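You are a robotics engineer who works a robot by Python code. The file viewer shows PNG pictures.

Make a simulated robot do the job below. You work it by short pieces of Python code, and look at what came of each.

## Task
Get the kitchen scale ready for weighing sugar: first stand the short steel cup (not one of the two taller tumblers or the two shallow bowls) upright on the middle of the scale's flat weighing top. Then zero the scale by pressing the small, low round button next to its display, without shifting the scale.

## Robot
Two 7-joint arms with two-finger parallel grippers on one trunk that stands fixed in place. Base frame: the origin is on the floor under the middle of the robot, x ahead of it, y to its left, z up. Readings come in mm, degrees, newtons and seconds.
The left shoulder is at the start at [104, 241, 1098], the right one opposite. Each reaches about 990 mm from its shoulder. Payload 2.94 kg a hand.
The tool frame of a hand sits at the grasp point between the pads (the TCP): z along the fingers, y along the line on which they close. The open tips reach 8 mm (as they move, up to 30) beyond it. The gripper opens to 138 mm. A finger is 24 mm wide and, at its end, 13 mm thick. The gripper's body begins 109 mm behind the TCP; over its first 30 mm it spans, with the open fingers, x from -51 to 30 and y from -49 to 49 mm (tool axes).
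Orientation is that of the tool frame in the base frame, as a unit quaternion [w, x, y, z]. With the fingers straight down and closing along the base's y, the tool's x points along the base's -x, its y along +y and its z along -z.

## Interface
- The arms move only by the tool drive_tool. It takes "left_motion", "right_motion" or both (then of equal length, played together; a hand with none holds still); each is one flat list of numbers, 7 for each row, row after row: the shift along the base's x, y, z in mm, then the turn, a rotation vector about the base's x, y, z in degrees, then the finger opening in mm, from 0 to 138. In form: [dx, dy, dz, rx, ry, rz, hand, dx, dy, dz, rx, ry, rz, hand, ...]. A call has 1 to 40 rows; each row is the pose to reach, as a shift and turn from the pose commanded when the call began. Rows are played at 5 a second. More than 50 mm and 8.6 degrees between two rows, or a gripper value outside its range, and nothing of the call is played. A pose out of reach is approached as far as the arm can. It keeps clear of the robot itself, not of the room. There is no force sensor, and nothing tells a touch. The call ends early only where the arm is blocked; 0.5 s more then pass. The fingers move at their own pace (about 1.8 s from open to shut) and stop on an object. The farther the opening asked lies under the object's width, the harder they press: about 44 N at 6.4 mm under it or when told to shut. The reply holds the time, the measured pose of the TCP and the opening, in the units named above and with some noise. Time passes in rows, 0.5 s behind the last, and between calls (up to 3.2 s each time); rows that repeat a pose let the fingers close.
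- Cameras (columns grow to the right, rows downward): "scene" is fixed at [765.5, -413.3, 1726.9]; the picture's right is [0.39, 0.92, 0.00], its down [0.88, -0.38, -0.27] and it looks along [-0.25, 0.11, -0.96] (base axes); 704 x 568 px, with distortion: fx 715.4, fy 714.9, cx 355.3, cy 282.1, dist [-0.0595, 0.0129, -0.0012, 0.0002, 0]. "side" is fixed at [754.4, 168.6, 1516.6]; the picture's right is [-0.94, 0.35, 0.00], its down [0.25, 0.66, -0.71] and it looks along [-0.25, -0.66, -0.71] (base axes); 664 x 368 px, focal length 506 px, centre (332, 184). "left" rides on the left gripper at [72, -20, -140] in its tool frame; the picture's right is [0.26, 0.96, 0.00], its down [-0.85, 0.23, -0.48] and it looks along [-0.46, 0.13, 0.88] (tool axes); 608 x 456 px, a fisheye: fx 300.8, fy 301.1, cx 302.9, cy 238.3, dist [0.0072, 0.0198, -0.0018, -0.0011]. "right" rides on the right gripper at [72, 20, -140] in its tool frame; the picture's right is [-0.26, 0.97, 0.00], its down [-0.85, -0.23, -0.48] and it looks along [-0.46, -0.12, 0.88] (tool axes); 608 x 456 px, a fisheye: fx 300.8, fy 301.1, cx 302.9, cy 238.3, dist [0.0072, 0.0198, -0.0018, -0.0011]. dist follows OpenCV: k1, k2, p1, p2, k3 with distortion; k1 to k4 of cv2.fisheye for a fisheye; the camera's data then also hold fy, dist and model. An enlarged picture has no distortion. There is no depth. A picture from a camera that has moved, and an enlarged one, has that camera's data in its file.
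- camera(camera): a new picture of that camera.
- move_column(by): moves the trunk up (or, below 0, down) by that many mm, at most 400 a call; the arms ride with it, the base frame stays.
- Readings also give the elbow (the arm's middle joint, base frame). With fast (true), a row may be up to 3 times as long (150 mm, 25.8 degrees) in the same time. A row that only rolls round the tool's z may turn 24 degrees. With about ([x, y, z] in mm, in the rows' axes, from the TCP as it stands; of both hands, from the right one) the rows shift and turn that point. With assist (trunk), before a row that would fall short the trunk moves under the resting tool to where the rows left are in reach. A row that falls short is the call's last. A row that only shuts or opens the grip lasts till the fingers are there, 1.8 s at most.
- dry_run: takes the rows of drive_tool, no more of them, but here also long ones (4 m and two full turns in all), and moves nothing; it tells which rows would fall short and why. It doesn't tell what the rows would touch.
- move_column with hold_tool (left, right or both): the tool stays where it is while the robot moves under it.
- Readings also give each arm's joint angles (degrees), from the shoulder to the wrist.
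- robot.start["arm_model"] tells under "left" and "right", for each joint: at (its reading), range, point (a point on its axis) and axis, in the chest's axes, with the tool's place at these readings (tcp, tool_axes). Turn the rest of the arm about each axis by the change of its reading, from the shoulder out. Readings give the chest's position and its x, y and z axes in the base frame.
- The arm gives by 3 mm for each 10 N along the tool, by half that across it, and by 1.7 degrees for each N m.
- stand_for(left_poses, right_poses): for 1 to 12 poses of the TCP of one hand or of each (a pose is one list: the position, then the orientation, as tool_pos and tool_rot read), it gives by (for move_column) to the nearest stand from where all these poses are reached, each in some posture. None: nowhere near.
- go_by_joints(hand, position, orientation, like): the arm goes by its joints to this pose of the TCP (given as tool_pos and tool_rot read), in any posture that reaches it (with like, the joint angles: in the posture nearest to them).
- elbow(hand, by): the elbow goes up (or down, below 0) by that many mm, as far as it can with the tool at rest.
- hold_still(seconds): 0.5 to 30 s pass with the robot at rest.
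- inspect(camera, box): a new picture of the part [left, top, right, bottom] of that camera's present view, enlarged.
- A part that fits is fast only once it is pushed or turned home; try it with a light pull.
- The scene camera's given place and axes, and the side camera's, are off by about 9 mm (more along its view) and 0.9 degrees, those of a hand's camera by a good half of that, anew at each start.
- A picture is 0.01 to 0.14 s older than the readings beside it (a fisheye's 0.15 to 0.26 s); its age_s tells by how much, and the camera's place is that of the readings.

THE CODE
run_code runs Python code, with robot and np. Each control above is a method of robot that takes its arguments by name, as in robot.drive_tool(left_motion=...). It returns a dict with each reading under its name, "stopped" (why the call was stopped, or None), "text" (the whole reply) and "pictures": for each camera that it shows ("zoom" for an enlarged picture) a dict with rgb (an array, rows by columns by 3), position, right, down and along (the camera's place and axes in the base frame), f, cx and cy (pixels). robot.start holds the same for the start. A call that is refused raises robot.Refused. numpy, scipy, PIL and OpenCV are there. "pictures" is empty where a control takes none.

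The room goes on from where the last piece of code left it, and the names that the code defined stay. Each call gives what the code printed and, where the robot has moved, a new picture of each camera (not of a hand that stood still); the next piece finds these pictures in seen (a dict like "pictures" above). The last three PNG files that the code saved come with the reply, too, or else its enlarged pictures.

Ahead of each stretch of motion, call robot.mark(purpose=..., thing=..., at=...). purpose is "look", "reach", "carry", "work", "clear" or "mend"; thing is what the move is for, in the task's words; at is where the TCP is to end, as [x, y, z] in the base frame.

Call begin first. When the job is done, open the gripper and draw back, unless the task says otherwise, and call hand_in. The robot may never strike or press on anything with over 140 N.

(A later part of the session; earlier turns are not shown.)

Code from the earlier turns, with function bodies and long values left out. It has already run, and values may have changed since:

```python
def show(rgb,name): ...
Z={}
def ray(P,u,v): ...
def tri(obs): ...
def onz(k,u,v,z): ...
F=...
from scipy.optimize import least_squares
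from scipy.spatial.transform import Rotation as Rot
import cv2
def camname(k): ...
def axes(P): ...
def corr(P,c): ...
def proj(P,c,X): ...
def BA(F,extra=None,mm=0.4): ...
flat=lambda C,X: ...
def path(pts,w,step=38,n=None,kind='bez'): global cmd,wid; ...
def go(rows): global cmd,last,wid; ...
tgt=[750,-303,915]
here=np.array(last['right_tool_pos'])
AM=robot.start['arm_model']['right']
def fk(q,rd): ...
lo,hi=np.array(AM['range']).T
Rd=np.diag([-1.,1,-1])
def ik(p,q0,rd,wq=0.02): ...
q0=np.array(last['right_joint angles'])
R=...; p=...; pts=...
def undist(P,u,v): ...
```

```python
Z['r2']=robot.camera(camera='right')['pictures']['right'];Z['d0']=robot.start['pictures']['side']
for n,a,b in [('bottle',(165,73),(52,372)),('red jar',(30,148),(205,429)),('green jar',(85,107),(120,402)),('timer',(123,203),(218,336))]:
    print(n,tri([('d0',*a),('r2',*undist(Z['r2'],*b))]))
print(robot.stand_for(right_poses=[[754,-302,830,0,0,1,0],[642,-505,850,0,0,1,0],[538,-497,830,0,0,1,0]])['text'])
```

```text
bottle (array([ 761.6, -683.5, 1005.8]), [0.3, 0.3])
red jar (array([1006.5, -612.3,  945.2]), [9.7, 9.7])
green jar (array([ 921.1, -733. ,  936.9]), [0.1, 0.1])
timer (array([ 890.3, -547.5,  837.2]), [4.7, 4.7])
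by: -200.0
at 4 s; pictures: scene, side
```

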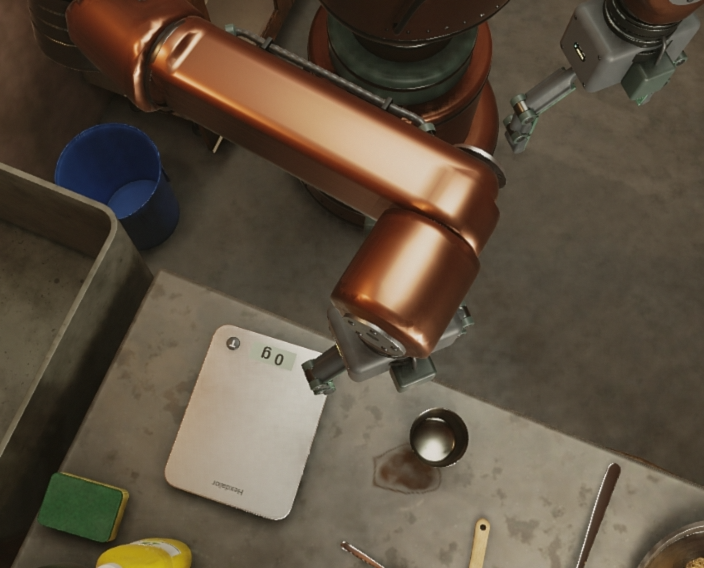

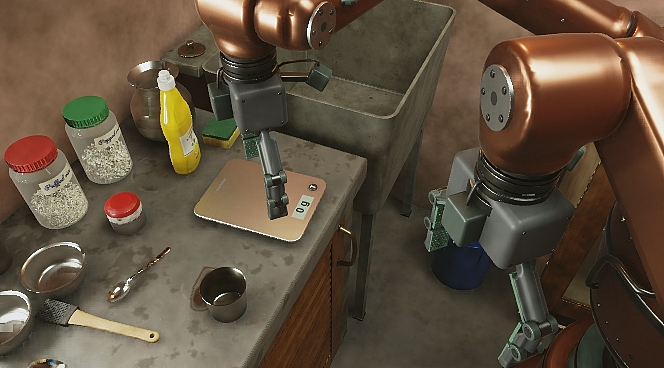

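```python
for p in ([754,-302,960],[754,-302,900],[754,-302,830],[740,-302,830],[720,-302,830],[700,-302,830],[680,-302,830],[770,-302,830],[790,-302,830],[642,-505,850],[642,-505,950],[538,-497,830],[660,-342,1017]):
    print(p,robot.stand_for(right_poses=[[*p,0,0,1,0]])['text'])
for p in ([754,-302,830],[642,-505,850],[538,-497,830]):
    print(p,robot.dry_run(right_motion=[*(np.array(p)-here),0,0,0,110])['text'])
```

```text
[754, -302, 960] by: -100.0
[754, -302, 900] by: -200.0
[754, -302, 830] by: -200.0
[740, -302, 830] by: -200.0
[720, -302, 830] by: -200.0
[700, -302, 830] by: -200.0
[680, -302, 830] by: -100.0
[770, -302, 830] by: -200.0
[790, -302, 830] by: -200.0
[642, -505, 850] by: -200.0
[642, -505, 950] by: -100.0
[538, -497, 830] by: 0.0
[660, -342, 1017] by: 0.0
[754, -302, 830] right hand would fall short: row 1 (row 1: joint 1, 2 at its end (1 is at the shoulder); short by 209.0 mm and 0.0 degrees; another posture of the arm reaches the last pose; with assist the robot looks for a place from which the rows are in reach)
[642, -505, 850] every row is in reach
[538, -497, 830] every row is in reach
at 4 s; pictures: scene, side
```

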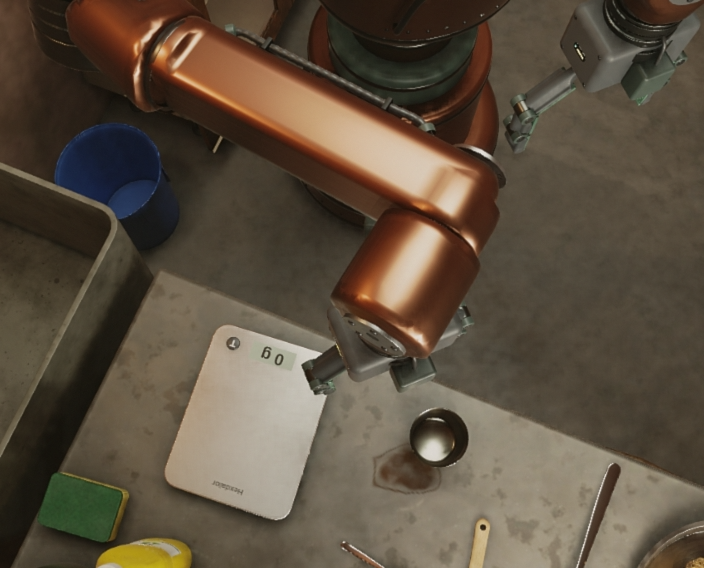

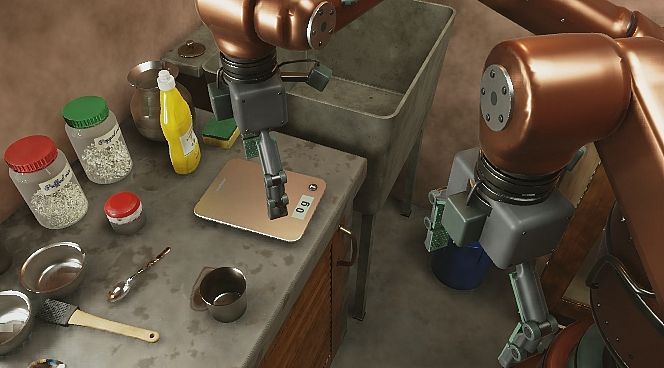

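```python
robot.mark(purpose='reach',thing='short steel cup',at=[754,-302,905])
last=robot.move_column(by=-200,hold_tool='right');print(last['text'])
cmd=np.array(last['right_tool_pos']);wid=last['right_width']
seq=[[735,-310,975],[754,-302,905],[754,-302,830],[754,-302,900],[642,-505,890],[642,-505,850],[642,-505,920],[538,-497,900],[538,-497,830]]
print(robot.dry_run(right_motion=[float(x) for p in seq for x in [*(np.array(p)-cmd),0,0,0,110]])['text'])
```

```text
clock: 8.1
left_tool_pos: [524.1, -51.6, 843.0]
left_tool_rot: [-0.005, -0.002, 1.0, 0.002]
left_width: 138.1
left_joint angles: [125.2, 36.8, -46.2, 124.5, 118.4, -108.3, 123.2]
left_elbow: [546.8, 269.3, 1010.1]
right_tool_pos: [683.8, -350.7, 1015.9]
right_tool_rot: [0.0, 0.023, 1.0, 0.014]
right_width: 117.7
right_joint angles: [-14.8, 135.1, 82.9, 83.6, 126.3, -116.8, 46.0]
right_elbow: [322.7, -493.2, 1108.3]
trunk travel left (down, up): [-50.0, 684.0]
chest position: [210.8, -0.6, 880.0]
chest axes: [[0.8833, 0.0002, -0.4689], [-0.0001, 1.0, 0.0003], [0.4689, -0.0002, 0.8833]]
the left hand was carried 17.0 mm aside
the right hand was carried 26.0 mm aside
right hand would fall short: row 1, 2 (row 1: joint 2, 6 at its end (1 is at the shoulder); short by 16.0 mm and 0.0 degrees; another posture of the arm reaches the last pose; with assist the robot looks for a place from which the rows are in reach)
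at 8 s; pictures: scene, right, left, side
```

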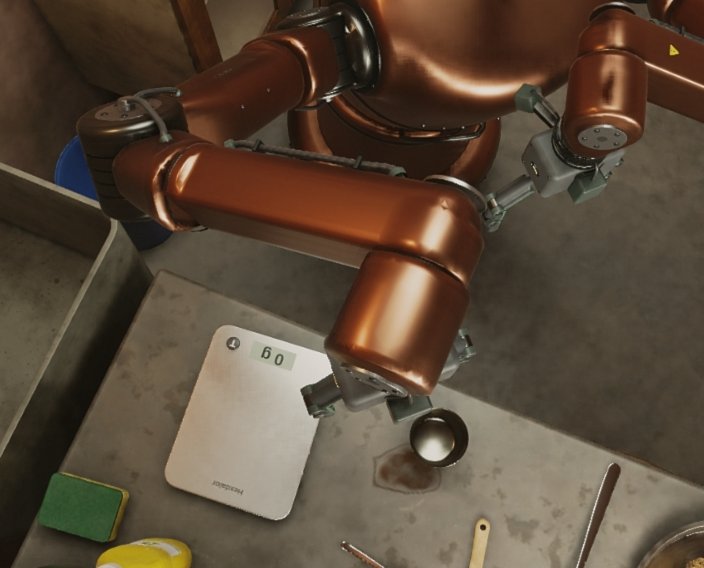

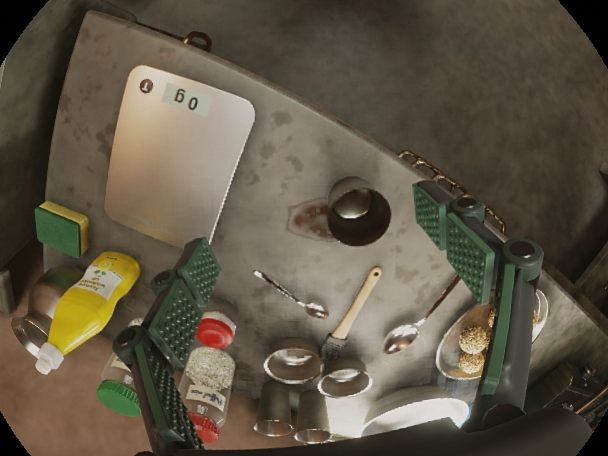

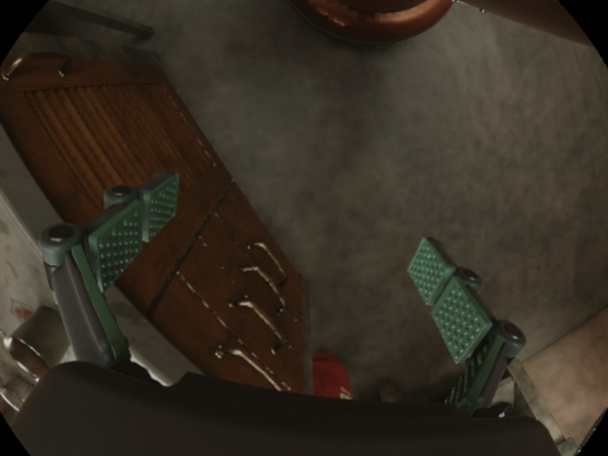

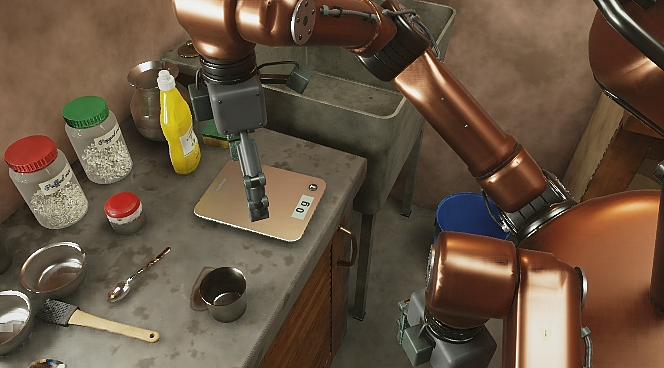

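```python
def Rof(rd,h='right'):
    w,x,y,z=rd[h+'_tool_rot'];return Rot.from_quat([x,y,z,w])
fix=np.degrees((Rot.from_matrix(Rd)*Rof(last).inv()).as_rotvec());print(fix)
q0=np.array(last['right_joint angles'])
for p in ([700,-335,950],[730,-315,920],[754,-302,900],[754,-302,880],[754,-302,830],[700,-400,880],[642,-505,880],[642,-505,920],[642,-505,850],[538,-497,900],[538,-497,830]):
    q,e=ik(np.array(p,float),q0,last);print(p,q.round(),round(e,1),fk(q,last)[2][3].round())
def dry(rows): return robot.dry_run(right_motion=[round(float(x),2) for x in np.ravel(rows)])['text']
for tg in ([754,-302,895],[754,-302,880]):
    rows=path([[695,-343,935],[745,-308,925],tg],110,step=30)
    rows[:,3:6]=np.minimum(1,np.arange(1,len(rows)+1)/4)[:,None]*fix
    print(rows.round(1));print(dry(rows))
    ex=np.array([[*(np.array(p)-cmd),*fix,110] for p in [[754,-302,830],[754,-302,870],[700,-400,880],[642,-505,875],[642,-505,850],[642,-505,915],[538,-497,900],[538,-497,830]]])
    print(dry(np.r_[rows,ex]))
```

```text
[-1.60389429  0.          2.6349692 ]
[700, -335, 950] [ -19.  134.   81.   92.  124. -109.   46.] 0.0 [ 410. -502. 1080.]
[730, -315, 920] [ -23.  137.   80.   91.  123. -104.   45.] 0.0 [ 431. -486. 1079.]
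[754, -302, 900] [ -26.  140.   79.   88.  122. -101.   44.] 0.0 [ 448. -471. 1077.]
[754, -302, 880] [-27. 140.  79.  91. 121. -98.  45.] 0.0 [ 448. -476. 1072.]
[754, -302, 830] [-31. 138.  77.  96. 119. -92.  46.] 0.0 [ 448. -486. 1059.]
[700, -400, 880] [ -24.  125.   77.   98.  118. -103.   40.] 0.0 [ 384. -542. 1046.]
[642, -505, 880] [ -21.  111.   77.  101.  114. -111.   31.] 0.0 [ 320. -588. 1003.]
[642, -505, 920] [ -11.  114.   71.   96.  116. -115.   30.] 0.0 [ 329. -579. 1018.]
[642, -505, 850] [ -22.  110.   75.  104.  113. -107.   31.] 0.0 [ 313. -593.  995.]
[538, -497, 900] [ -55.   98.  118.  116.  121. -115.   37.] 0.0 [ 237. -605.  996.]
[538, -497, 830] [ -19.   94.   80.  123.  116. -114.   39.] 0.0 [ 239. -620.  933.]
[[   2.2    1.5  -12.8   -0.4    0.     0.7  116.6]
 [   7.9    5.5  -33.4   -0.8    0.     1.3  115.5]
 [  18.8   13.   -56.7   -1.2    0.     2.   114.4]
 [  34.5   24.   -77.9   -1.6    0.     2.6  113.3]
 [  51.5   35.8  -95.1   -1.6    0.     2.6  112.2]
 [  64.6   44.9 -109.8   -1.6    0.     2.6  111.1]
 [  70.2   48.7 -120.9   -1.6    0.     2.6  110. ]]
right hand would fall short: row 7 (row 7: joint 2 at its end (1 is at the shoulder); short by 8.0 mm and 0.0 degrees; another posture of the arm reaches the last pose; with assist the robot looks for a place from which the rows are in reach)
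right hand would fall short: row 7, 14 (row 7: joint 2 at its end (1 is at the shoulder); short by 8.0 mm and 0.0 degrees; another posture of the arm reaches the last pose; with assist the robot looks for a place from which the rows are in reach)
[[   1.9    1.3  -11.5   -0.4    0.     0.7  116.7]
 [   6.7    4.6  -29.8   -0.8    0.     1.3  115.8]
 [  15.6   10.8  -51.4   -1.2    0.     2.   114.8]
 [  29.    20.1  -72.6   -1.6    0.     2.6  113.8]
 [  44.4   30.9  -91.5   -1.6    0.     2.6  112.9]
 [  58.3   40.5 -108.8   -1.6    0.     2.6  111.9]
 [  67.    46.5 -124.9   -1.6    0.     2.6  111. ]
 [  70.2   48.7 -135.9   -1.6    0.     2.6  110. ]]
every row is in reach
right hand would fall short: row 15 (row 15: joint 6 at its end (1 is at the shoulder); short by 35.0 mm and 0.0 degrees; another posture of the arm reaches the last pose; with assist the robot looks for a place from which the rows are in reach)
at 8 s; pictures: scene, side
```

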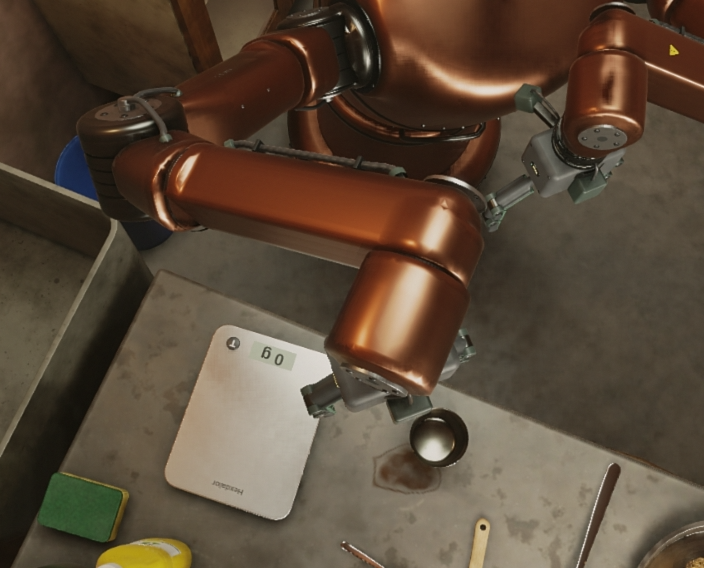

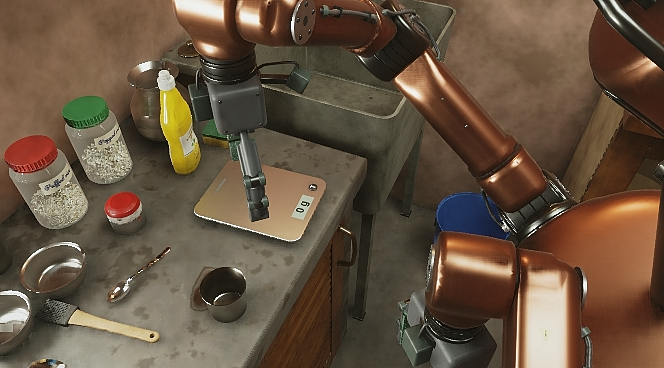

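```python
robot.mark(purpose='reach',thing='short steel cup',at=[754,-302,880])
r=go(rows)
Z['r3_cup']=robot.inspect(camera='right',box=[190,130,450,390])['pictures']['zoom']
Z['d3_cup']=robot.inspect(camera='side',box=[150,190,310,340])['pictures']['zoom']
```

```text
stopped in row 8 (right hand): the arm was blocked; the commanded pose is now the measured one cmd [ 754. -302.  880.] {'clock': 13.6, 'right_tool_pos': [781.3, -295.7, 878.4], 'right_tool_rot': [-0.006, -0.003, 1.0, 0.01], 'right_width': 109.7, 'right_joint angles': [-29.2, 136.3, 89.5, 93.8, 119.5, -103.3, 49.1], 'right_elbow': [361.7, -489.5, 1075.3], "right joints allow a turn about the tool's z of": [130.0, -210.0], 'chest position': [258.7, -0.1, 869.0], 'chest axes': [[0.8512, 0.0006, -0.5249], [-0.0006, 1.0, 0.0001], [0.5249, 0.0002, 0.8512]]}
at 14 s; pictures: scene, right, left, side, 052_zoom.png, 053_zoom.png
```

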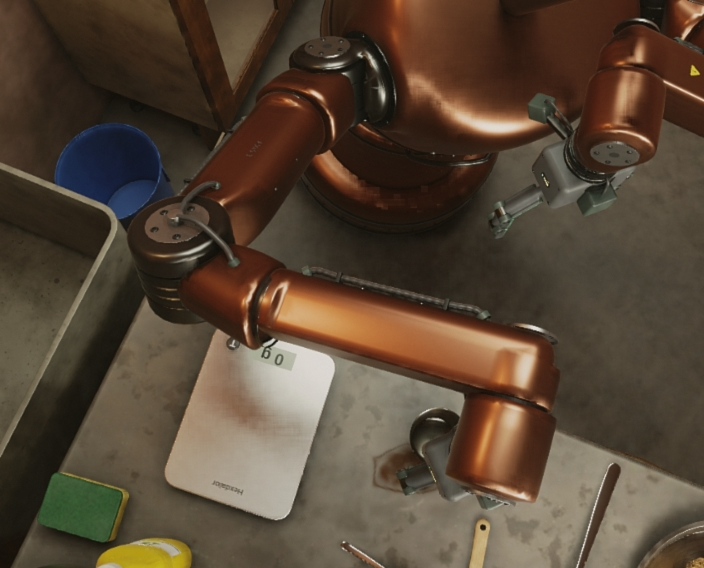

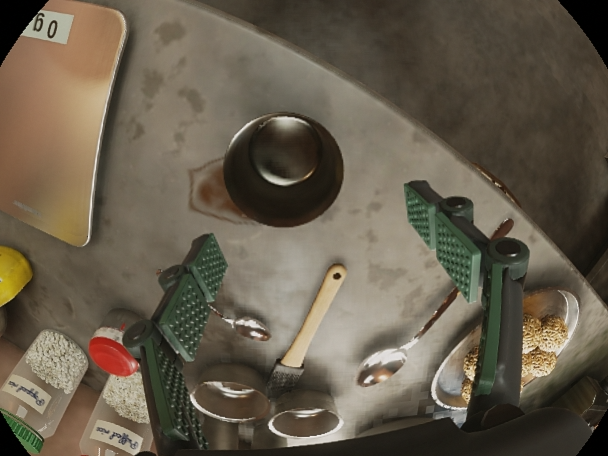

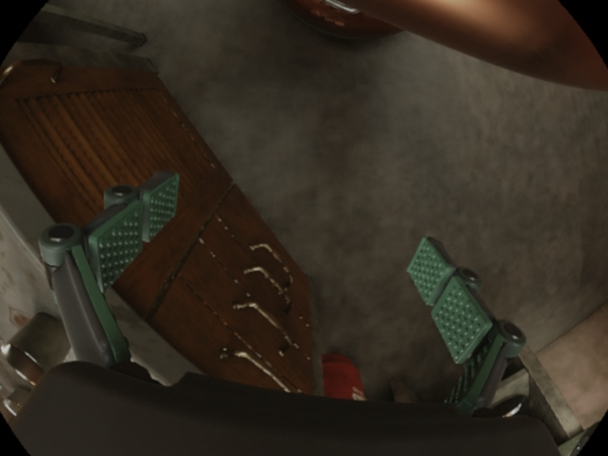

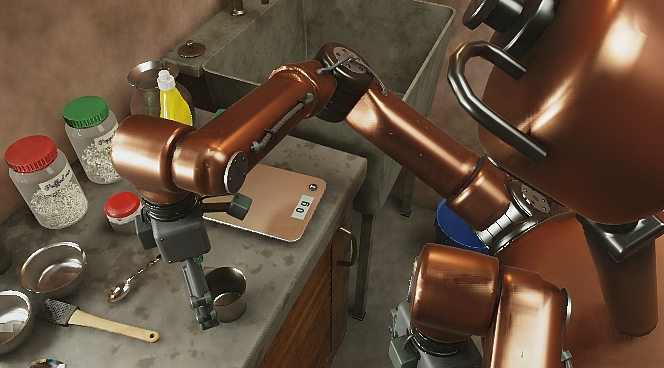

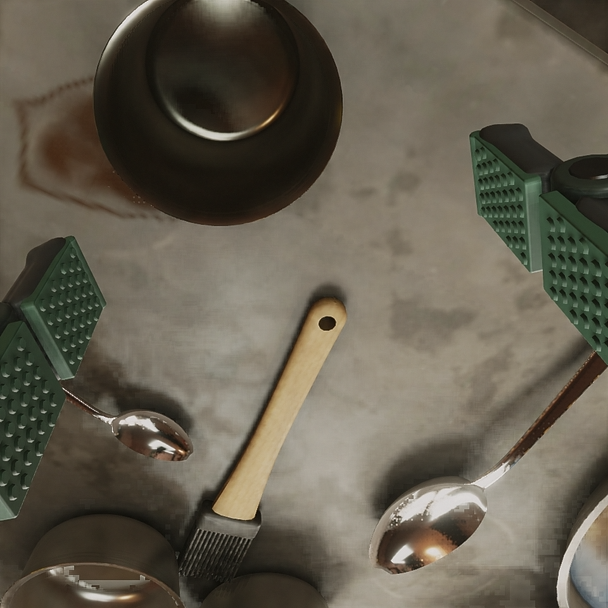

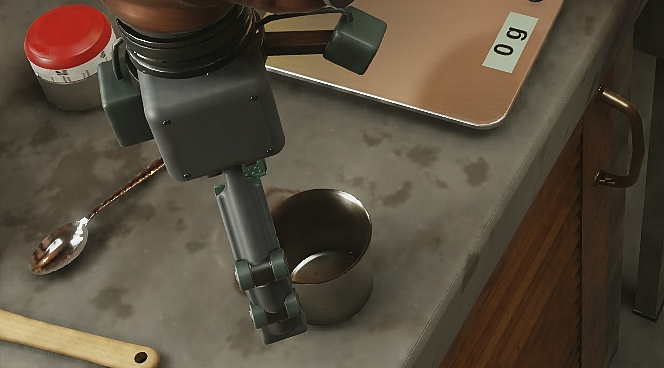

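```python
print(last['text'])
rr=robot.hold_still(seconds=1.0);print(rr['text'])
```

```text
clock: 13.6
left_tool_pos: [536.5, -47.6, 842.2]
left_tool_rot: [-0.018, 0.013, 1.0, -0.004]
left_width: 138.1
left_joint angles: [131.2, 37.6, -44.6, 127.0, 123.7, -106.4, 126.1]
left_elbow: [538.3, 265.4, 1036.7]
right_tool_pos: [781.3, -295.7, 878.4]
right_tool_rot: [-0.006, -0.003, 1.0, 0.01]
right_width: 109.7
right_joint angles: [-29.2, 136.3, 89.5, 93.8, 119.5, -103.3, 49.1]
right_elbow: [361.7, -489.5, 1075.3]
right joints allow a turn about the tool's z of: [130.0, -210.0]
trunk travel left (down, up): [-45.0, 689.0]
chest position: [258.7, -0.1, 869.0]
chest axes: [[0.8512, 0.0006, -0.5249], [-0.0006, 1.0, 0.0001], [0.5249, 0.0002, 0.8512]]
stopped in row 8 (right hand): the arm was blocked; the commanded pose is now the measured one
clock: 14.6
left_tool_pos: [497.9, -52.0, 852.2]
left_tool_rot: [0.007, -0.029, 1.0, 0.004]
left_width: 138.1
left_joint angles: [128.0, 37.4, -46.5, 124.3, 120.5, -107.5, 126.8]
left_elbow: [553.0, 271.0, 1010.7]
right_tool_pos: [711.6, -304.9, 885.0]
right_tool_rot: [0.003, -0.012, 1.0, -0.01]
right_width: 109.7
right_joint angles: [-33.0, 136.9, 88.9, 94.8, 118.3, -103.3, 47.8]
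right_elbow: [373.1, -490.1, 1061.1]
trunk travel left (down, up): [-45.0, 689.0]
chest position: [190.6, -0.6, 871.9]
chest axes: [[0.8897, 0.0002, -0.4566], [0.0005, 1.0, 0.0013], [0.4566, -0.0014, 0.8897]]
at 15 s; pictures: scene, right, left, side
```

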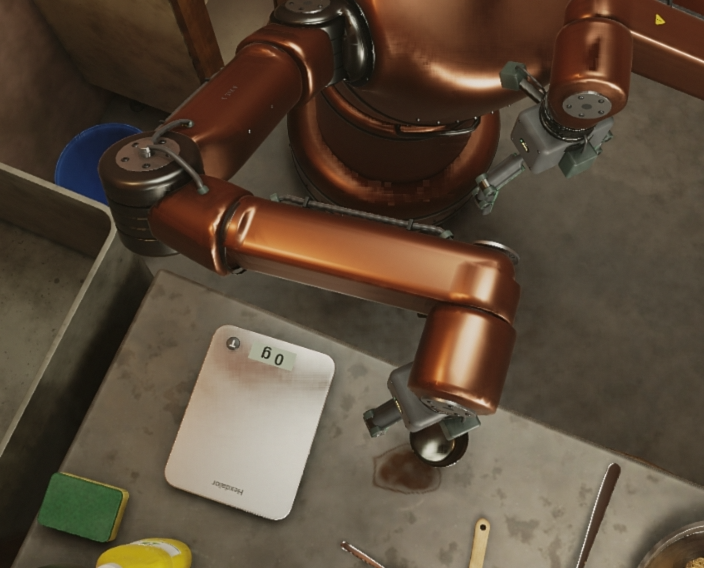

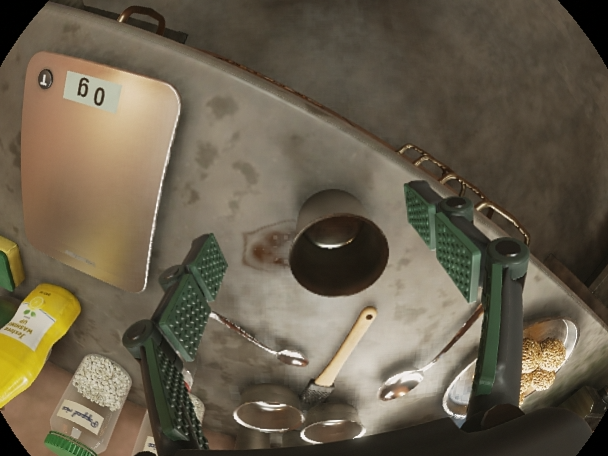

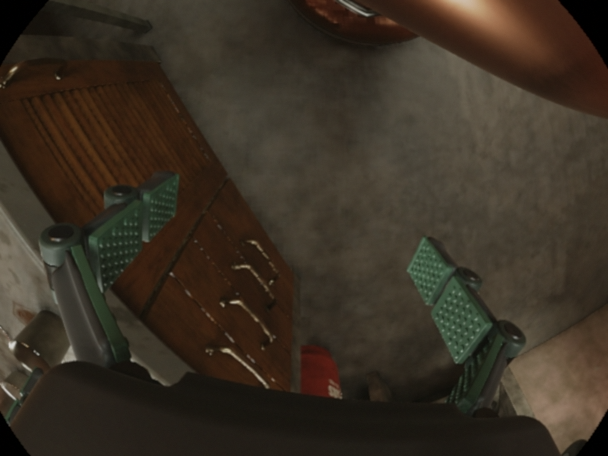

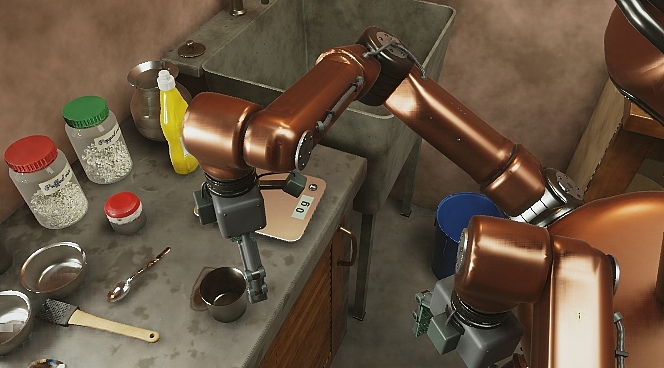

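```python
for i in range(12):
    rr=robot.hold_still(seconds=0.5);print(rr['clock'],rr['right_tool_pos'],rr['left_tool_pos'],rr['chest position'],round(np.degrees(np.arcsin(rr['chest axes'][2][0])),2),rr['stopped'])
```

```text
15.1 [745.4, -299.0, 881.9] [519.3, -44.6, 840.1] [196.9, -0.9, 871.3] 27.5 None
15.6 [783.0, -304.3, 885.0] [535.0, -41.0, 833.5] [244.3, -1.8, 868.9] 30.74 None
16.1 [740.4, -302.5, 893.8] [506.1, -48.2, 850.2] [240.6, -0.9, 872.8] 30.29 None
16.6 [709.3, -312.5, 890.8] [489.4, -46.5, 847.1] [201.2, -1.3, 875.6] 27.72 None
17.1 [728.6, -291.3, 880.2] [511.8, -45.0, 845.7] [185.2, 1.1, 875.3] 26.65 None
17.6 [766.8, -316.5, 885.7] [526.7, -44.0, 835.3] [215.9, -0.9, 874.7] 28.71 None
18.1 [778.2, -296.5, 879.8] [533.7, -47.6, 843.9] [257.8, -0.3, 870.6] 31.45 None
18.6 [717.7, -306.0, 902.9] [492.5, -48.0, 849.6] [220.3, -0.8, 875.5] 28.9 None
19.2 [716.5, -300.9, 885.7] [501.0, -50.6, 850.7] [189.5, -0.5, 875.0] 26.96 None
19.7 [752.0, -303.4, 882.9] [521.4, -45.4, 840.2] [200.3, -0.6, 873.9] 27.69 None
20.2 [785.6, -297.0, 884.6] [537.4, -43.7, 836.0] [249.8, -0.6, 870.0] 30.98 None
20.7 [733.2, -303.6, 896.6] [501.3, -47.8, 850.7] [236.4, -0.3, 871.1] 30.16 None
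at 21 s; pictures: scene, right, left, side
```

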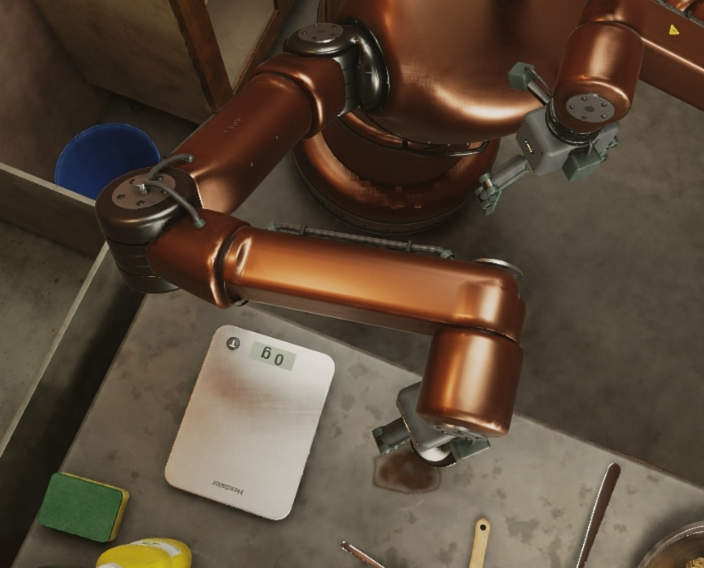

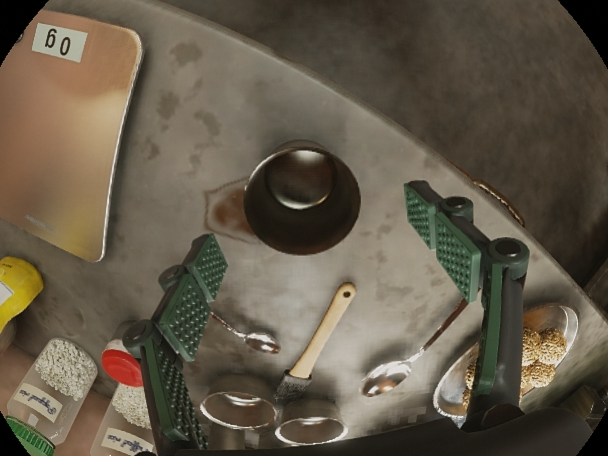

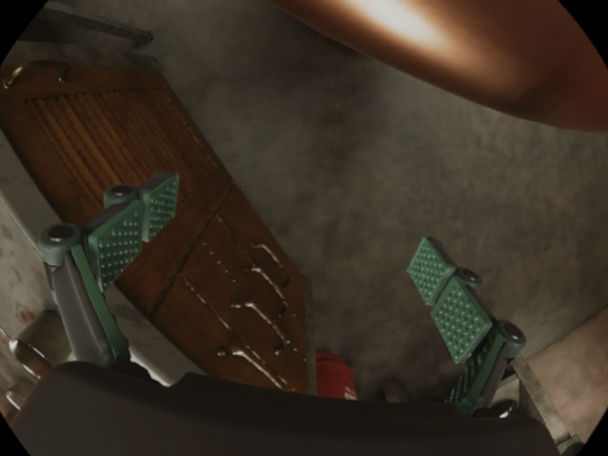

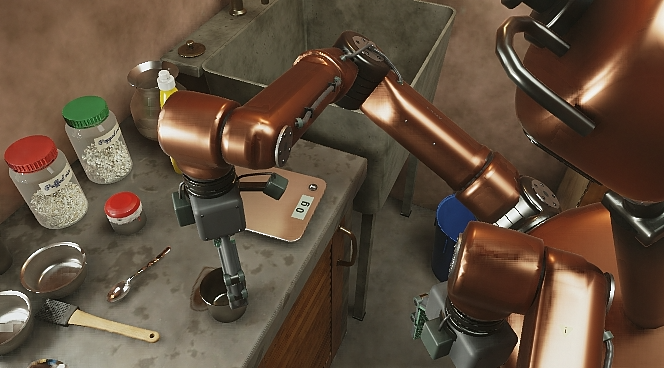

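```python
rd0={'chest position':[58.8,-1.9,1082.0],'chest axes':[[0.9866,0.0001,-0.1632],[0,1,0.0004],[0.1632,-0.0004,0.9866]]}
def ikR(p,Rt,q0,rd,m=0,wq=0.02):
    def res(q):
        a,R,_=fk(q,rd);return np.r_[a-p,300*Rot.from_matrix(R@Rt.T).as_rotvec(),wq*(q-q0)]
    s=least_squares(res,np.clip(q0,lo+m+1,hi-m-1),bounds=(lo+m,hi-m));return s.x,np.linalg.norm(s.fun[:6])
def Rtool(pitch,yaw): return (Rot.from_euler('z',yaw,degrees=True)*Rot.from_euler('y',-pitch,degrees=True)).as_matrix()@Rd
qa=np.array([-50,135,70,90,113,-80,36.])
for yaw in (0,20,40,60):
  for pitch in (15,25,35,45):
    out=[]
    for p in ([754,-302,825],[754,-302,880],[642,-505,845]):
        q,e=ikR(np.array(p,float),Rtool(pitch,yaw),qa,rd0,m=3);out.append((q.round().astype(int).tolist(),round(e)))
    print(yaw,pitch,out)
```

```text
0 15 [([-63, 144, 60, 102, 94, -43, 52], 73), ([-63, 144, 67, 99, 98, -52, 48], 58), ([-63, 130, 56, 97, 104, -51, 28], 0)]
0 25 [([-63, 144, 56, 105, 79, -36, 65], 52), ([-63, 144, 64, 102, 86, -45, 58], 33), ([-63, 124, 54, 106, 88, -41, 39], 0)]
0 35 [([-63, 144, 50, 108, 56, -31, 84], 37), ([-63, 144, 59, 106, 67, -38, 74], 15), ([-63, 119, 48, 113, 66, -30, 55], 0)]
0 45 [([-63, 144, 44, 108, 28, -28, 109], 32), ([-63, 144, 52, 108, 41, -34, 97], 4), ([-63, 116, 40, 113, 29, -20, 85], 0)]
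20 15 [([-63, 144, 60, 100, 101, -41, 27], 69), ([-63, 144, 67, 96, 105, -50, 23], 54), ([-63, 130, 56, 93, 113, -51, 0], 0)]
20 25 [([-63, 144, 56, 102, 92, -31, 34], 44), ([-63, 144, 64, 98, 99, -40, 28], 25), ([-63, 124, 55, 100, 108, -39, 2], 0)]
20 35 [([-63, 144, 49, 104, 73, -19, 52], 25), ([-63, 144, 58, 100, 87, -29, 38], 1), ([-63, 119, 52, 106, 102, -27, 4], 0)]
20 45 [([-63, 144, 39, 99, 12, -6, 110], 19), ([-63, 141, 49, 104, 50, -15, 71], 0), ([-63, 116, 46, 109, 92, -12, 10], 0)]
40 15 [([-63, 144, 60, 97, 110, -41, 0], 72), ([-63, 144, 67, 93, 113, -50, -3], 56), ([-63, 133, 55, 86, 124, -54, -29], 0)]
40 25 [([-63, 144, 57, 97, 113, -31, -3], 49), ([-63, 144, 64, 92, 116, -41, -6], 30), ([-63, 128, 54, 89, 130, -45, -36], 0)]
40 35 [([-63, 144, 54, 97, 118, -20, -8], 31), ([-63, 144, 61, 92, 123, -30, -13], 9), ([-63, 124, 52, 90, 141, -38, -48], 0)]
40 45 [([-63, 144, 51, 97, 133, -10, -23], 23), ([-63, 143, 57, 92, 137, -19, -27], 0), ([-63, 123, 49, 88, 161, -33, -67], 2)]
60 15 [([-63, 144, 61, 94, 118, -43, -27], 80), ([-63, 144, 67, 90, 120, -52, -28], 65), ([-63, 137, 52, 78, 135, -58, -57], 0)]
60 25 [([-63, 144, 59, 92, 129, -37, -36], 64), ([-63, 144, 65, 87, 130, -45, -37], 47), ([-63, 135, 49, 75, 149, -55, -69], 0)]
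60 35 [([-63, 144, 56, 89, 145, -32, -51], 55), ([-63, 144, 62, 84, 144, -40, -50], 35), ([-63, 133, 47, 74, 161, -53, -80], 9)]
60 45 [([-63, 144, 54, 87, 161, -29, -65], 55), ([-63, 144, 58, 81, 161, -37, -64], 30), ([-63, 126, 50, 81, 161, -49, -81], 39)]
at 21 s; pictures: none, as the robot has not moved
```

```python
def rdat(by):
    t=-by/200; a=np.radians(9.4+19.6*t)
    return {'chest position':[59+162*t,0,1080-205*t],'chest axes':[[np.cos(a),0,-np.sin(a)],[0,1,0],[np.sin(a),0,np.cos(a)]]}
for by in (-50,-75,-100,-125):
  for yaw,pitch in ((0,0),(0,10),(10,15),(15,20),(15,30)):
    out=[]
    for p in ([754,-302,825],[754,-302,900],[642,-505,845]):
        q,e=ikR(np.array(p,float),Rtool(pitch,yaw),qa,rdat(by),m=3);out.append((q.round().astype(int).tolist(),round(e)))
    print(by,yaw,pitch,out)
  print('btn',[ (ikR(np.array([538,-497,z],float),Rd,qa,rdat(by),m=3)[0].round(),) for z in (830,900)])
```

```text
-50 0 0 [([-63, 144, 76, 93, 108, -69, 41], 59), ([-63, 144, 86, 89, 109, -80, 40], 52), ([-58, 130, 66, 90, 113, -77, 22], 0)]
-50 0 10 [([-63, 144, 75, 96, 101, -62, 47], 30), ([-63, 144, 85, 92, 103, -74, 44], 22), ([-56, 122, 65, 101, 104, -67, 27], 0)]
-50 10 15 [([-63, 144, 74, 97, 99, -58, 38], 13), ([-63, 144, 84, 92, 102, -70, 35], 4), ([-56, 119, 65, 104, 103, -62, 17], 0)]
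-50 15 20 [([-61, 144, 69, 98, 98, -52, 34], 0), ([-55, 142, 72, 96, 104, -60, 30], 0), ([-56, 115, 65, 106, 102, -57, 12], 0)]
-50 15 30 [([-63, 138, 68, 107, 82, -42, 46], 0), ([-56, 136, 71, 106, 92, -50, 39], 0), ([-57, 109, 62, 113, 95, -45, 15], 0)]
btn [(array([-54., 113.,  65., 113., 105., -77.,  31.]),), (array([-49., 112.,  71., 111., 109., -88.,  30.]),)]
-75 0 0 [([-63, 144, 83, 91, 108, -76, 42], 37), ([-63, 144, 93, 87, 108, -87, 42], 35), ([-52, 125, 68, 94, 111, -81, 24], 0)]
-75 0 10 [([-63, 144, 82, 95, 101, -71, 47], 7), ([-63, 144, 92, 91, 102, -82, 45], 5), ([-51, 117, 68, 104, 104, -72, 28], 0)]
-75 10 15 [([-55, 143, 71, 98, 103, -61, 38], 0), ([-49, 142, 74, 95, 108, -69, 35], 0), ([-52, 114, 68, 107, 102, -67, 18], 0)]
-75 15 20 [([-56, 139, 71, 103, 98, -55, 36], 0), ([-50, 139, 74, 100, 104, -64, 32], 0), ([-52, 110, 68, 110, 101, -62, 13], 0)]
-75 15 30 [([-58, 134, 70, 111, 83, -46, 46], 0), ([-51, 132, 73, 109, 93, -54, 40], 0), ([-52, 104, 66, 116, 95, -52, 15], 0)]
btn [(array([-51., 108.,  70., 117., 106., -83.,  32.]),), (array([-46., 108.,  75., 113., 110., -94.,  32.]),)]
-100 0 0 [([-63, 144, 90, 90, 107, -84, 43], 17), ([-58, 144, 94, 86, 109, -92, 42], 20), ([-48, 120, 70, 98, 111, -86, 25], 0)]
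-100 0 10 [([-49, 143, 72, 97, 107, -70, 47], 0), ([-44, 143, 74, 93, 111, -78, 44], 0), ([-48, 113, 72, 107, 103, -78, 29], 0)]
-100 10 15 [([-50, 139, 72, 102, 102, -65, 39], 0), ([-44, 139, 75, 98, 108, -73, 36], 0), ([-48, 109, 72, 110, 102, -73, 19], 0)]
-100 15 20 [([-51, 135, 72, 107, 98, -59, 37], 0), ([-45, 135, 76, 103, 105, -68, 33], 0), ([-48, 106, 72, 113, 102, -68, 13], 0)]
-100 15 30 [([-53, 130, 72, 115, 84, -50, 46], 0), ([-46, 129, 75, 112, 94, -58, 40], 0), ([-49, 99, 71, 119, 96, -58, 14], 0)]
btn [(array([-48., 104.,  75., 119., 107., -89.,  33.]),), (array([-43., 105.,  81., 115., 112., -99.,  33.]),)]
-125 0 0 [([-59, 144, 92, 89, 108, -89, 44], 0), ([-52, 144, 94, 85, 111, -97, 43], 6), ([-44, 116, 74, 100, 110, -91, 27], 0)]
-125 0 10 [([-44, 139, 73, 101, 107, -74, 49], 0), ([-39, 140, 76, 96, 112, -82, 46], 0), ([-44, 109, 76, 110, 104, -84, 30], 0)]
-125 10 15 [([-45, 135, 74, 106, 103, -69, 41], 0), ([-40, 136, 77, 101, 108, -77, 38], 0), ([-45, 106, 77, 112, 103, -79, 20], 0)]
-125 15 20 [([-46, 132, 74, 110, 99, -64, 38], 0), ([-40, 132, 78, 105, 105, -72, 34], 0), ([-45, 102, 77, 115, 102, -74, 14], 0)]
-125 15 30 [([-48, 126, 74, 119, 86, -54, 46], 0), ([-41, 126, 78, 115, 95, -63, 40], 0), ([-45, 96, 75, 121, 98, -63, 14], 0)]
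btn [(array([-46., 101.,  80., 121., 109., -94.,  34.]),), (array([ -40.,  103.,   86.,  116.,  114., -105.,   34.]),)]
at 21 s; pictures: none, as the robot has not moved
```

```python
robot.mark(purpose='mend',thing='short steel cup',at=[745,-302,995])
last=robot.move_column(by=115);print(last['text'])
def log(n,dt=0.5):
    global last
    for i in range(n):
        last=rr=robot.hold_still(seconds=dt);print(rr['clock'],rr['right_tool_pos'],rr['left_tool_pos'],rr['chest position'],round(np.degrees(np.arcsin(rr['chest axes'][2][0])),2),rr['stopped'])
log(5)
```

```text
clock: 22.8
left_tool_pos: [485.3, -48.1, 972.1]
left_tool_rot: [0.012, -0.004, 1.0, 0.001]
left_width: 138.1
left_joint angles: [116.6, 38.3, -53.1, 113.2, 114.0, -105.8, 106.9]
left_elbow: [495.7, 293.5, 1120.1]
right_tool_pos: [639.8, -286.8, 1102.1]
right_tool_rot: [0.089, -0.03, 0.995, -0.017]
right_width: 109.7
right_joint angles: [-41.6, 144.5, 94.8, 84.2, 114.1, -105.3, 42.5]
right_elbow: [331.1, -456.8, 1200.8]
trunk travel left (down, up): [-160.0, 574.0]
chest position: [87.0, 0.4, 989.5]
chest axes: [[0.967, -0.0004, -0.2548], [0.0002, 1.0, -0.001], [0.2548, 0.0009, 0.967]]
the left hand was carried 14.0 mm aside
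the right hand was carried 92.0 mm aside
23.3 [701.3, -302.5, 1083.0] [532.3, -46.4, 951.8] [142.2, -1.4, 989.3] 18.03 None
23.8 [692.0, -318.0, 1102.1] [517.1, -44.0, 957.5] [157.6, -1.6, 990.2] 18.94 None
24.4 [647.2, -287.7, 1094.7] [491.4, -49.6, 967.3] [111.5, -0.5, 988.0] 16.35 None
24.9 [695.4, -303.3, 1086.9] [525.2, -47.6, 954.4] [117.1, -0.3, 988.1] 16.48 None
25.4 [688.9, -310.4, 1093.2] [516.7, -44.3, 957.4] [139.5, -0.5, 989.1] 17.92 None
at 25 s; pictures: scene, right, left, side
```

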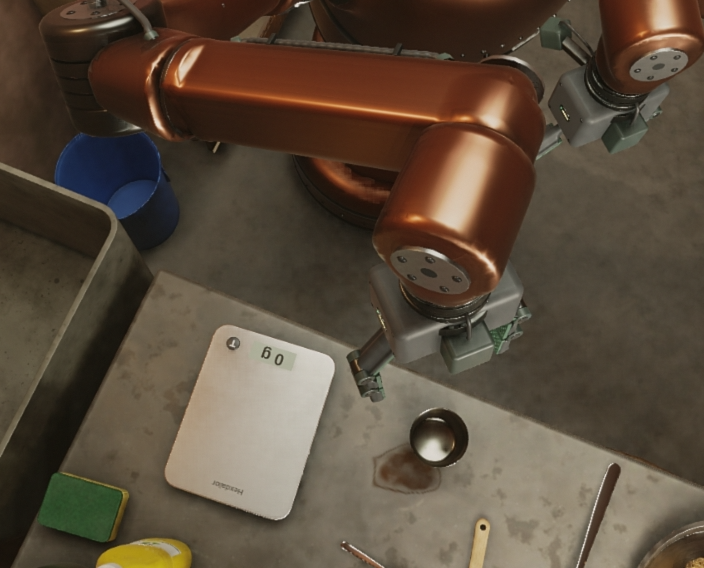

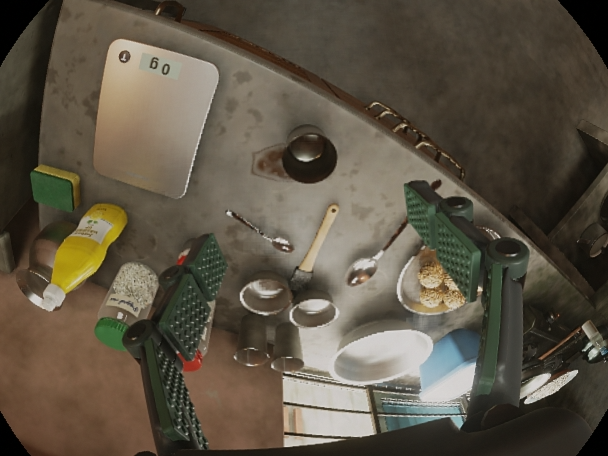

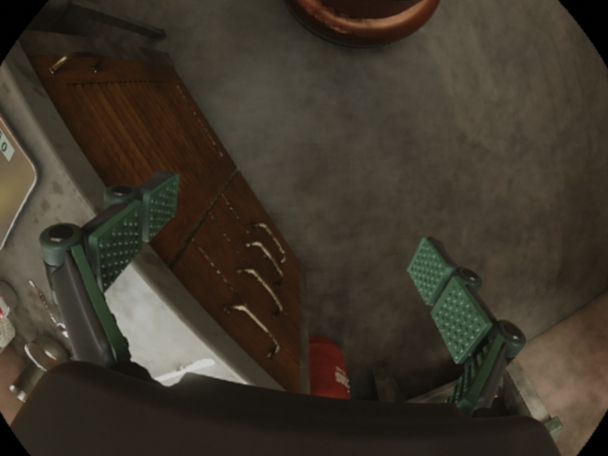

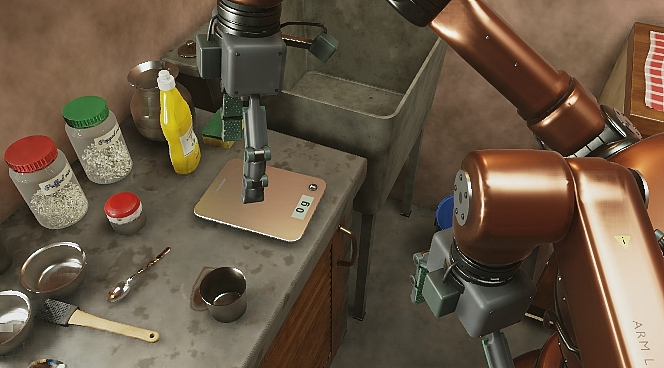

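```python
log(1,2.0);log(5)
```

```text
27.4 [667.0, -303.9, 1102.4] [501.7, -46.0, 966.2] [91.1, -0.2, 988.7] 15.06 None
27.9 [687.4, -303.2, 1091.2] [517.7, -47.0, 957.7] [112.2, -0.1, 988.0] 16.3 None
28.4 [669.2, -303.0, 1101.3] [503.3, -46.7, 963.9] [91.4, 0.4, 988.5] 15.14 None
28.9 [685.0, -302.8, 1093.7] [516.0, -47.5, 959.9] [103.8, 0.0, 988.3] 15.83 None
29.4 [681.0, -305.1, 1091.2] [511.9, -46.1, 959.8] [96.0, -0.9, 987.0] 15.43 None
29.9 [678.5, -304.1, 1095.7] [510.1, -46.3, 959.9] [94.5, -0.1, 987.0] 15.27 None
at 30 s; pictures: scene, right, left, side
```

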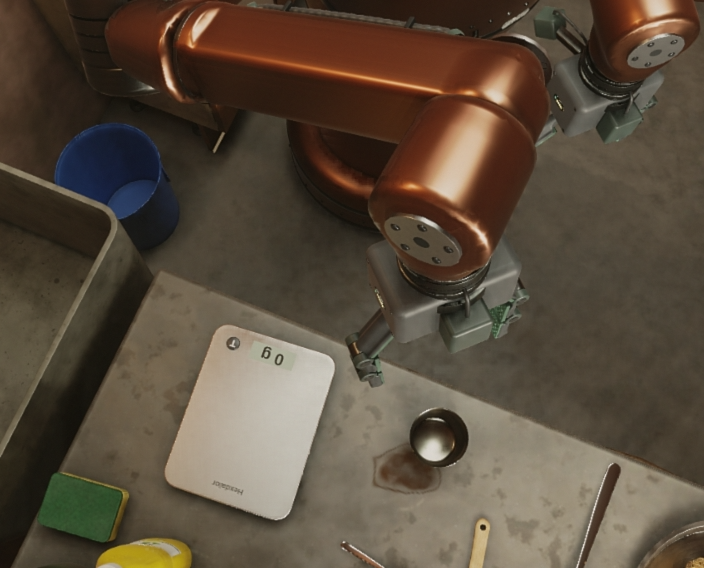

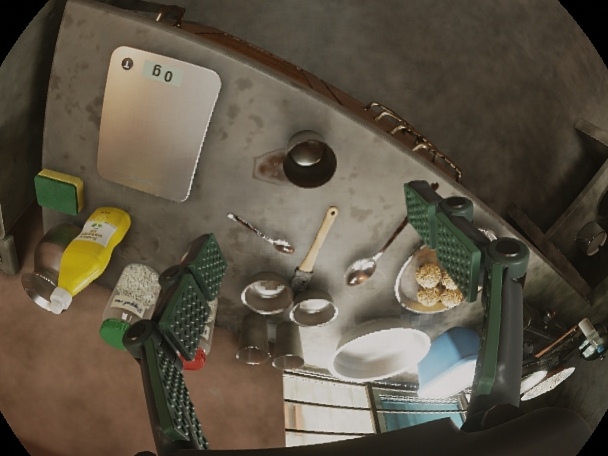

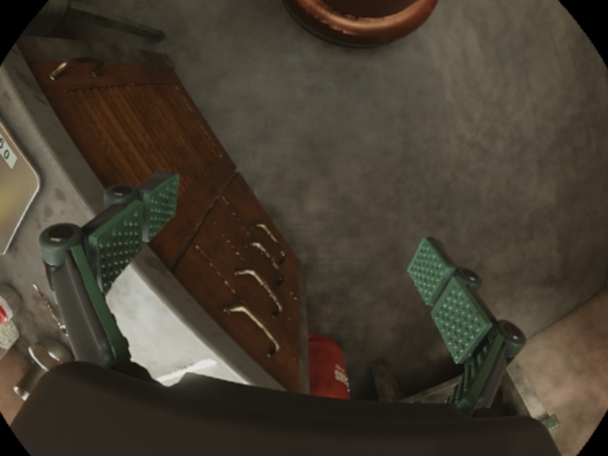

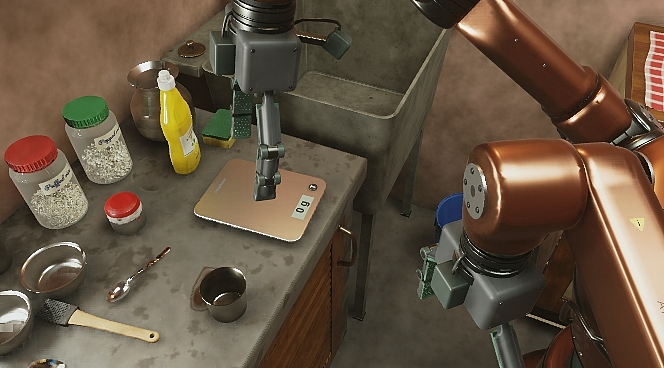

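```python
log(2,0.7);print(last['text'])
q0=np.array(last['right_joint angles'])
for yaw,pitch in ((0,15),(0,20),(10,20),(15,20),(15,25),(15,30),(20,35)):
    out=[]
    for p in ([754,-302,825],[754,-302,900],[642,-505,845]):
        q,e=ikR(np.array(p,float),Rtool(pitch,yaw),qa,last,m=3);out.append((q.round().astype(int).tolist(),round(e)))
    print(yaw,pitch,out)
print('btn',[ (ikR(np.array([538,-497,z],float),Rd,qa,last,m=3)[0].round(),) for z in (830,900)])
```

```text
30.6 [680.7, -304.1, 1092.4] [511.5, -48.0, 959.3] [95.6, -0.9, 987.8] 15.38 None
31.3 [680.3, -304.0, 1092.8] [511.2, -47.8, 959.6] [95.3, -0.7, 987.9] 15.37 None
clock: 31.3
left_tool_pos: [511.2, -47.8, 959.6]
left_tool_rot: [0.002, -0.004, 1.0, 0.004]
left_width: 138.1
left_joint angles: [115.5, 38.2, -54.0, 111.2, 112.6, -106.0, 104.4]
left_elbow: [497.8, 294.0, 1112.1]
right_tool_pos: [680.3, -304.0, 1092.8]
right_tool_rot: [0.085, 0.005, 0.996, 0.004]
right_width: 109.7
right_joint angles: [-42.1, 146.6, 92.2, 76.7, 113.9, -103.5, 40.8]
right_elbow: [339.7, -446.8, 1198.7]
trunk travel left (down, up): [-160.0, 574.0]
chest position: [95.3, -0.7, 987.9]
chest axes: [[0.9643, 0.0001, -0.265], [0.0, 1.0, 0.0003], [0.265, -0.0003, 0.9643]]
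0 15 [([-63, 144, 81, 95, 97, -67, 48], 11), ([-63, 144, 91, 91, 99, -78, 45], 9), ([-52, 118, 68, 103, 102, -69, 29], 0)]
0 20 [([-59, 144, 74, 98, 95, -61, 52], 0), ([-50, 144, 73, 94, 102, -67, 47], 0), ([-52, 115, 67, 108, 97, -64, 32], 0)]
10 20 [([-56, 143, 71, 97, 100, -57, 38], 0), ([-50, 143, 74, 93, 106, -65, 34], 0), ([-52, 115, 68, 106, 102, -63, 18], 0)]
15 20 [([-57, 143, 71, 96, 102, -57, 32], 0), ([-51, 143, 74, 92, 107, -65, 28], 0), ([-53, 115, 68, 105, 104, -63, 11], 0)]
15 25 [([-57, 140, 71, 101, 95, -51, 36], 0), ([-51, 139, 74, 98, 102, -60, 32], 0), ([-53, 111, 67, 108, 101, -58, 12], 0)]
15 30 [([-58, 137, 70, 106, 88, -46, 42], 0), ([-51, 136, 73, 103, 96, -54, 36], 0), ([-53, 108, 66, 111, 98, -52, 13], 0)]
20 35 [([-60, 134, 70, 108, 84, -40, 39], 0), ([-53, 133, 73, 106, 94, -48, 32], 0), ([-53, 106, 65, 112, 101, -46, 5], 0)]
btn [(array([-51., 113.,  69., 112., 108., -84.,  31.]),), (array([-45., 113.,  74., 108., 112., -94.,  30.]),)]
at 31 s; pictures: scene, side
```

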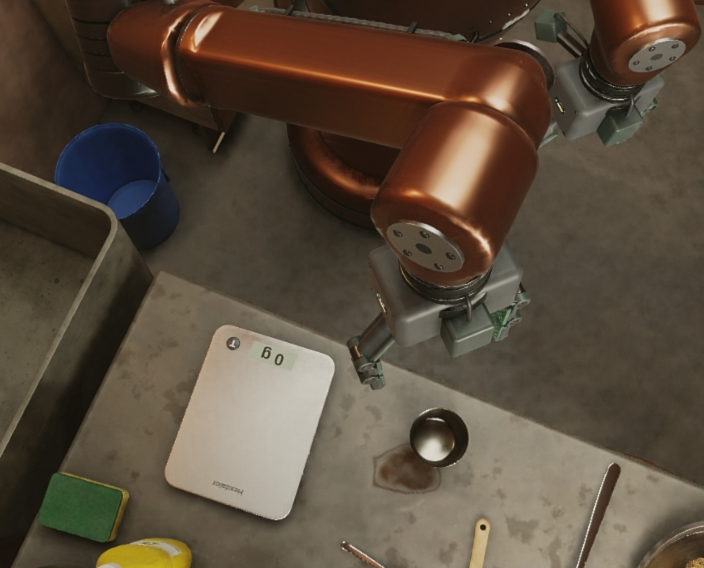

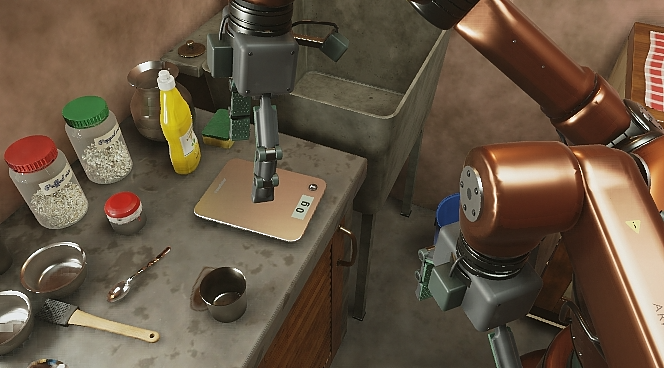

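```python
Z['r4_fL']=robot.inspect(camera='right',box=[130,220,260,370])['pictures']['zoom']
Z['r4_fR']=robot.inspect(camera='right',box=[385,170,515,310])['pictures']['zoom']
Z['r4_all']=robot.inspect(camera='right',box=[100,40,350,240])['pictures']['zoom']
RD={'r4':last}
```

```text
at 31 s; pictures: 087_zoom.png, 088_zoom.png, 089_zoom.png
```

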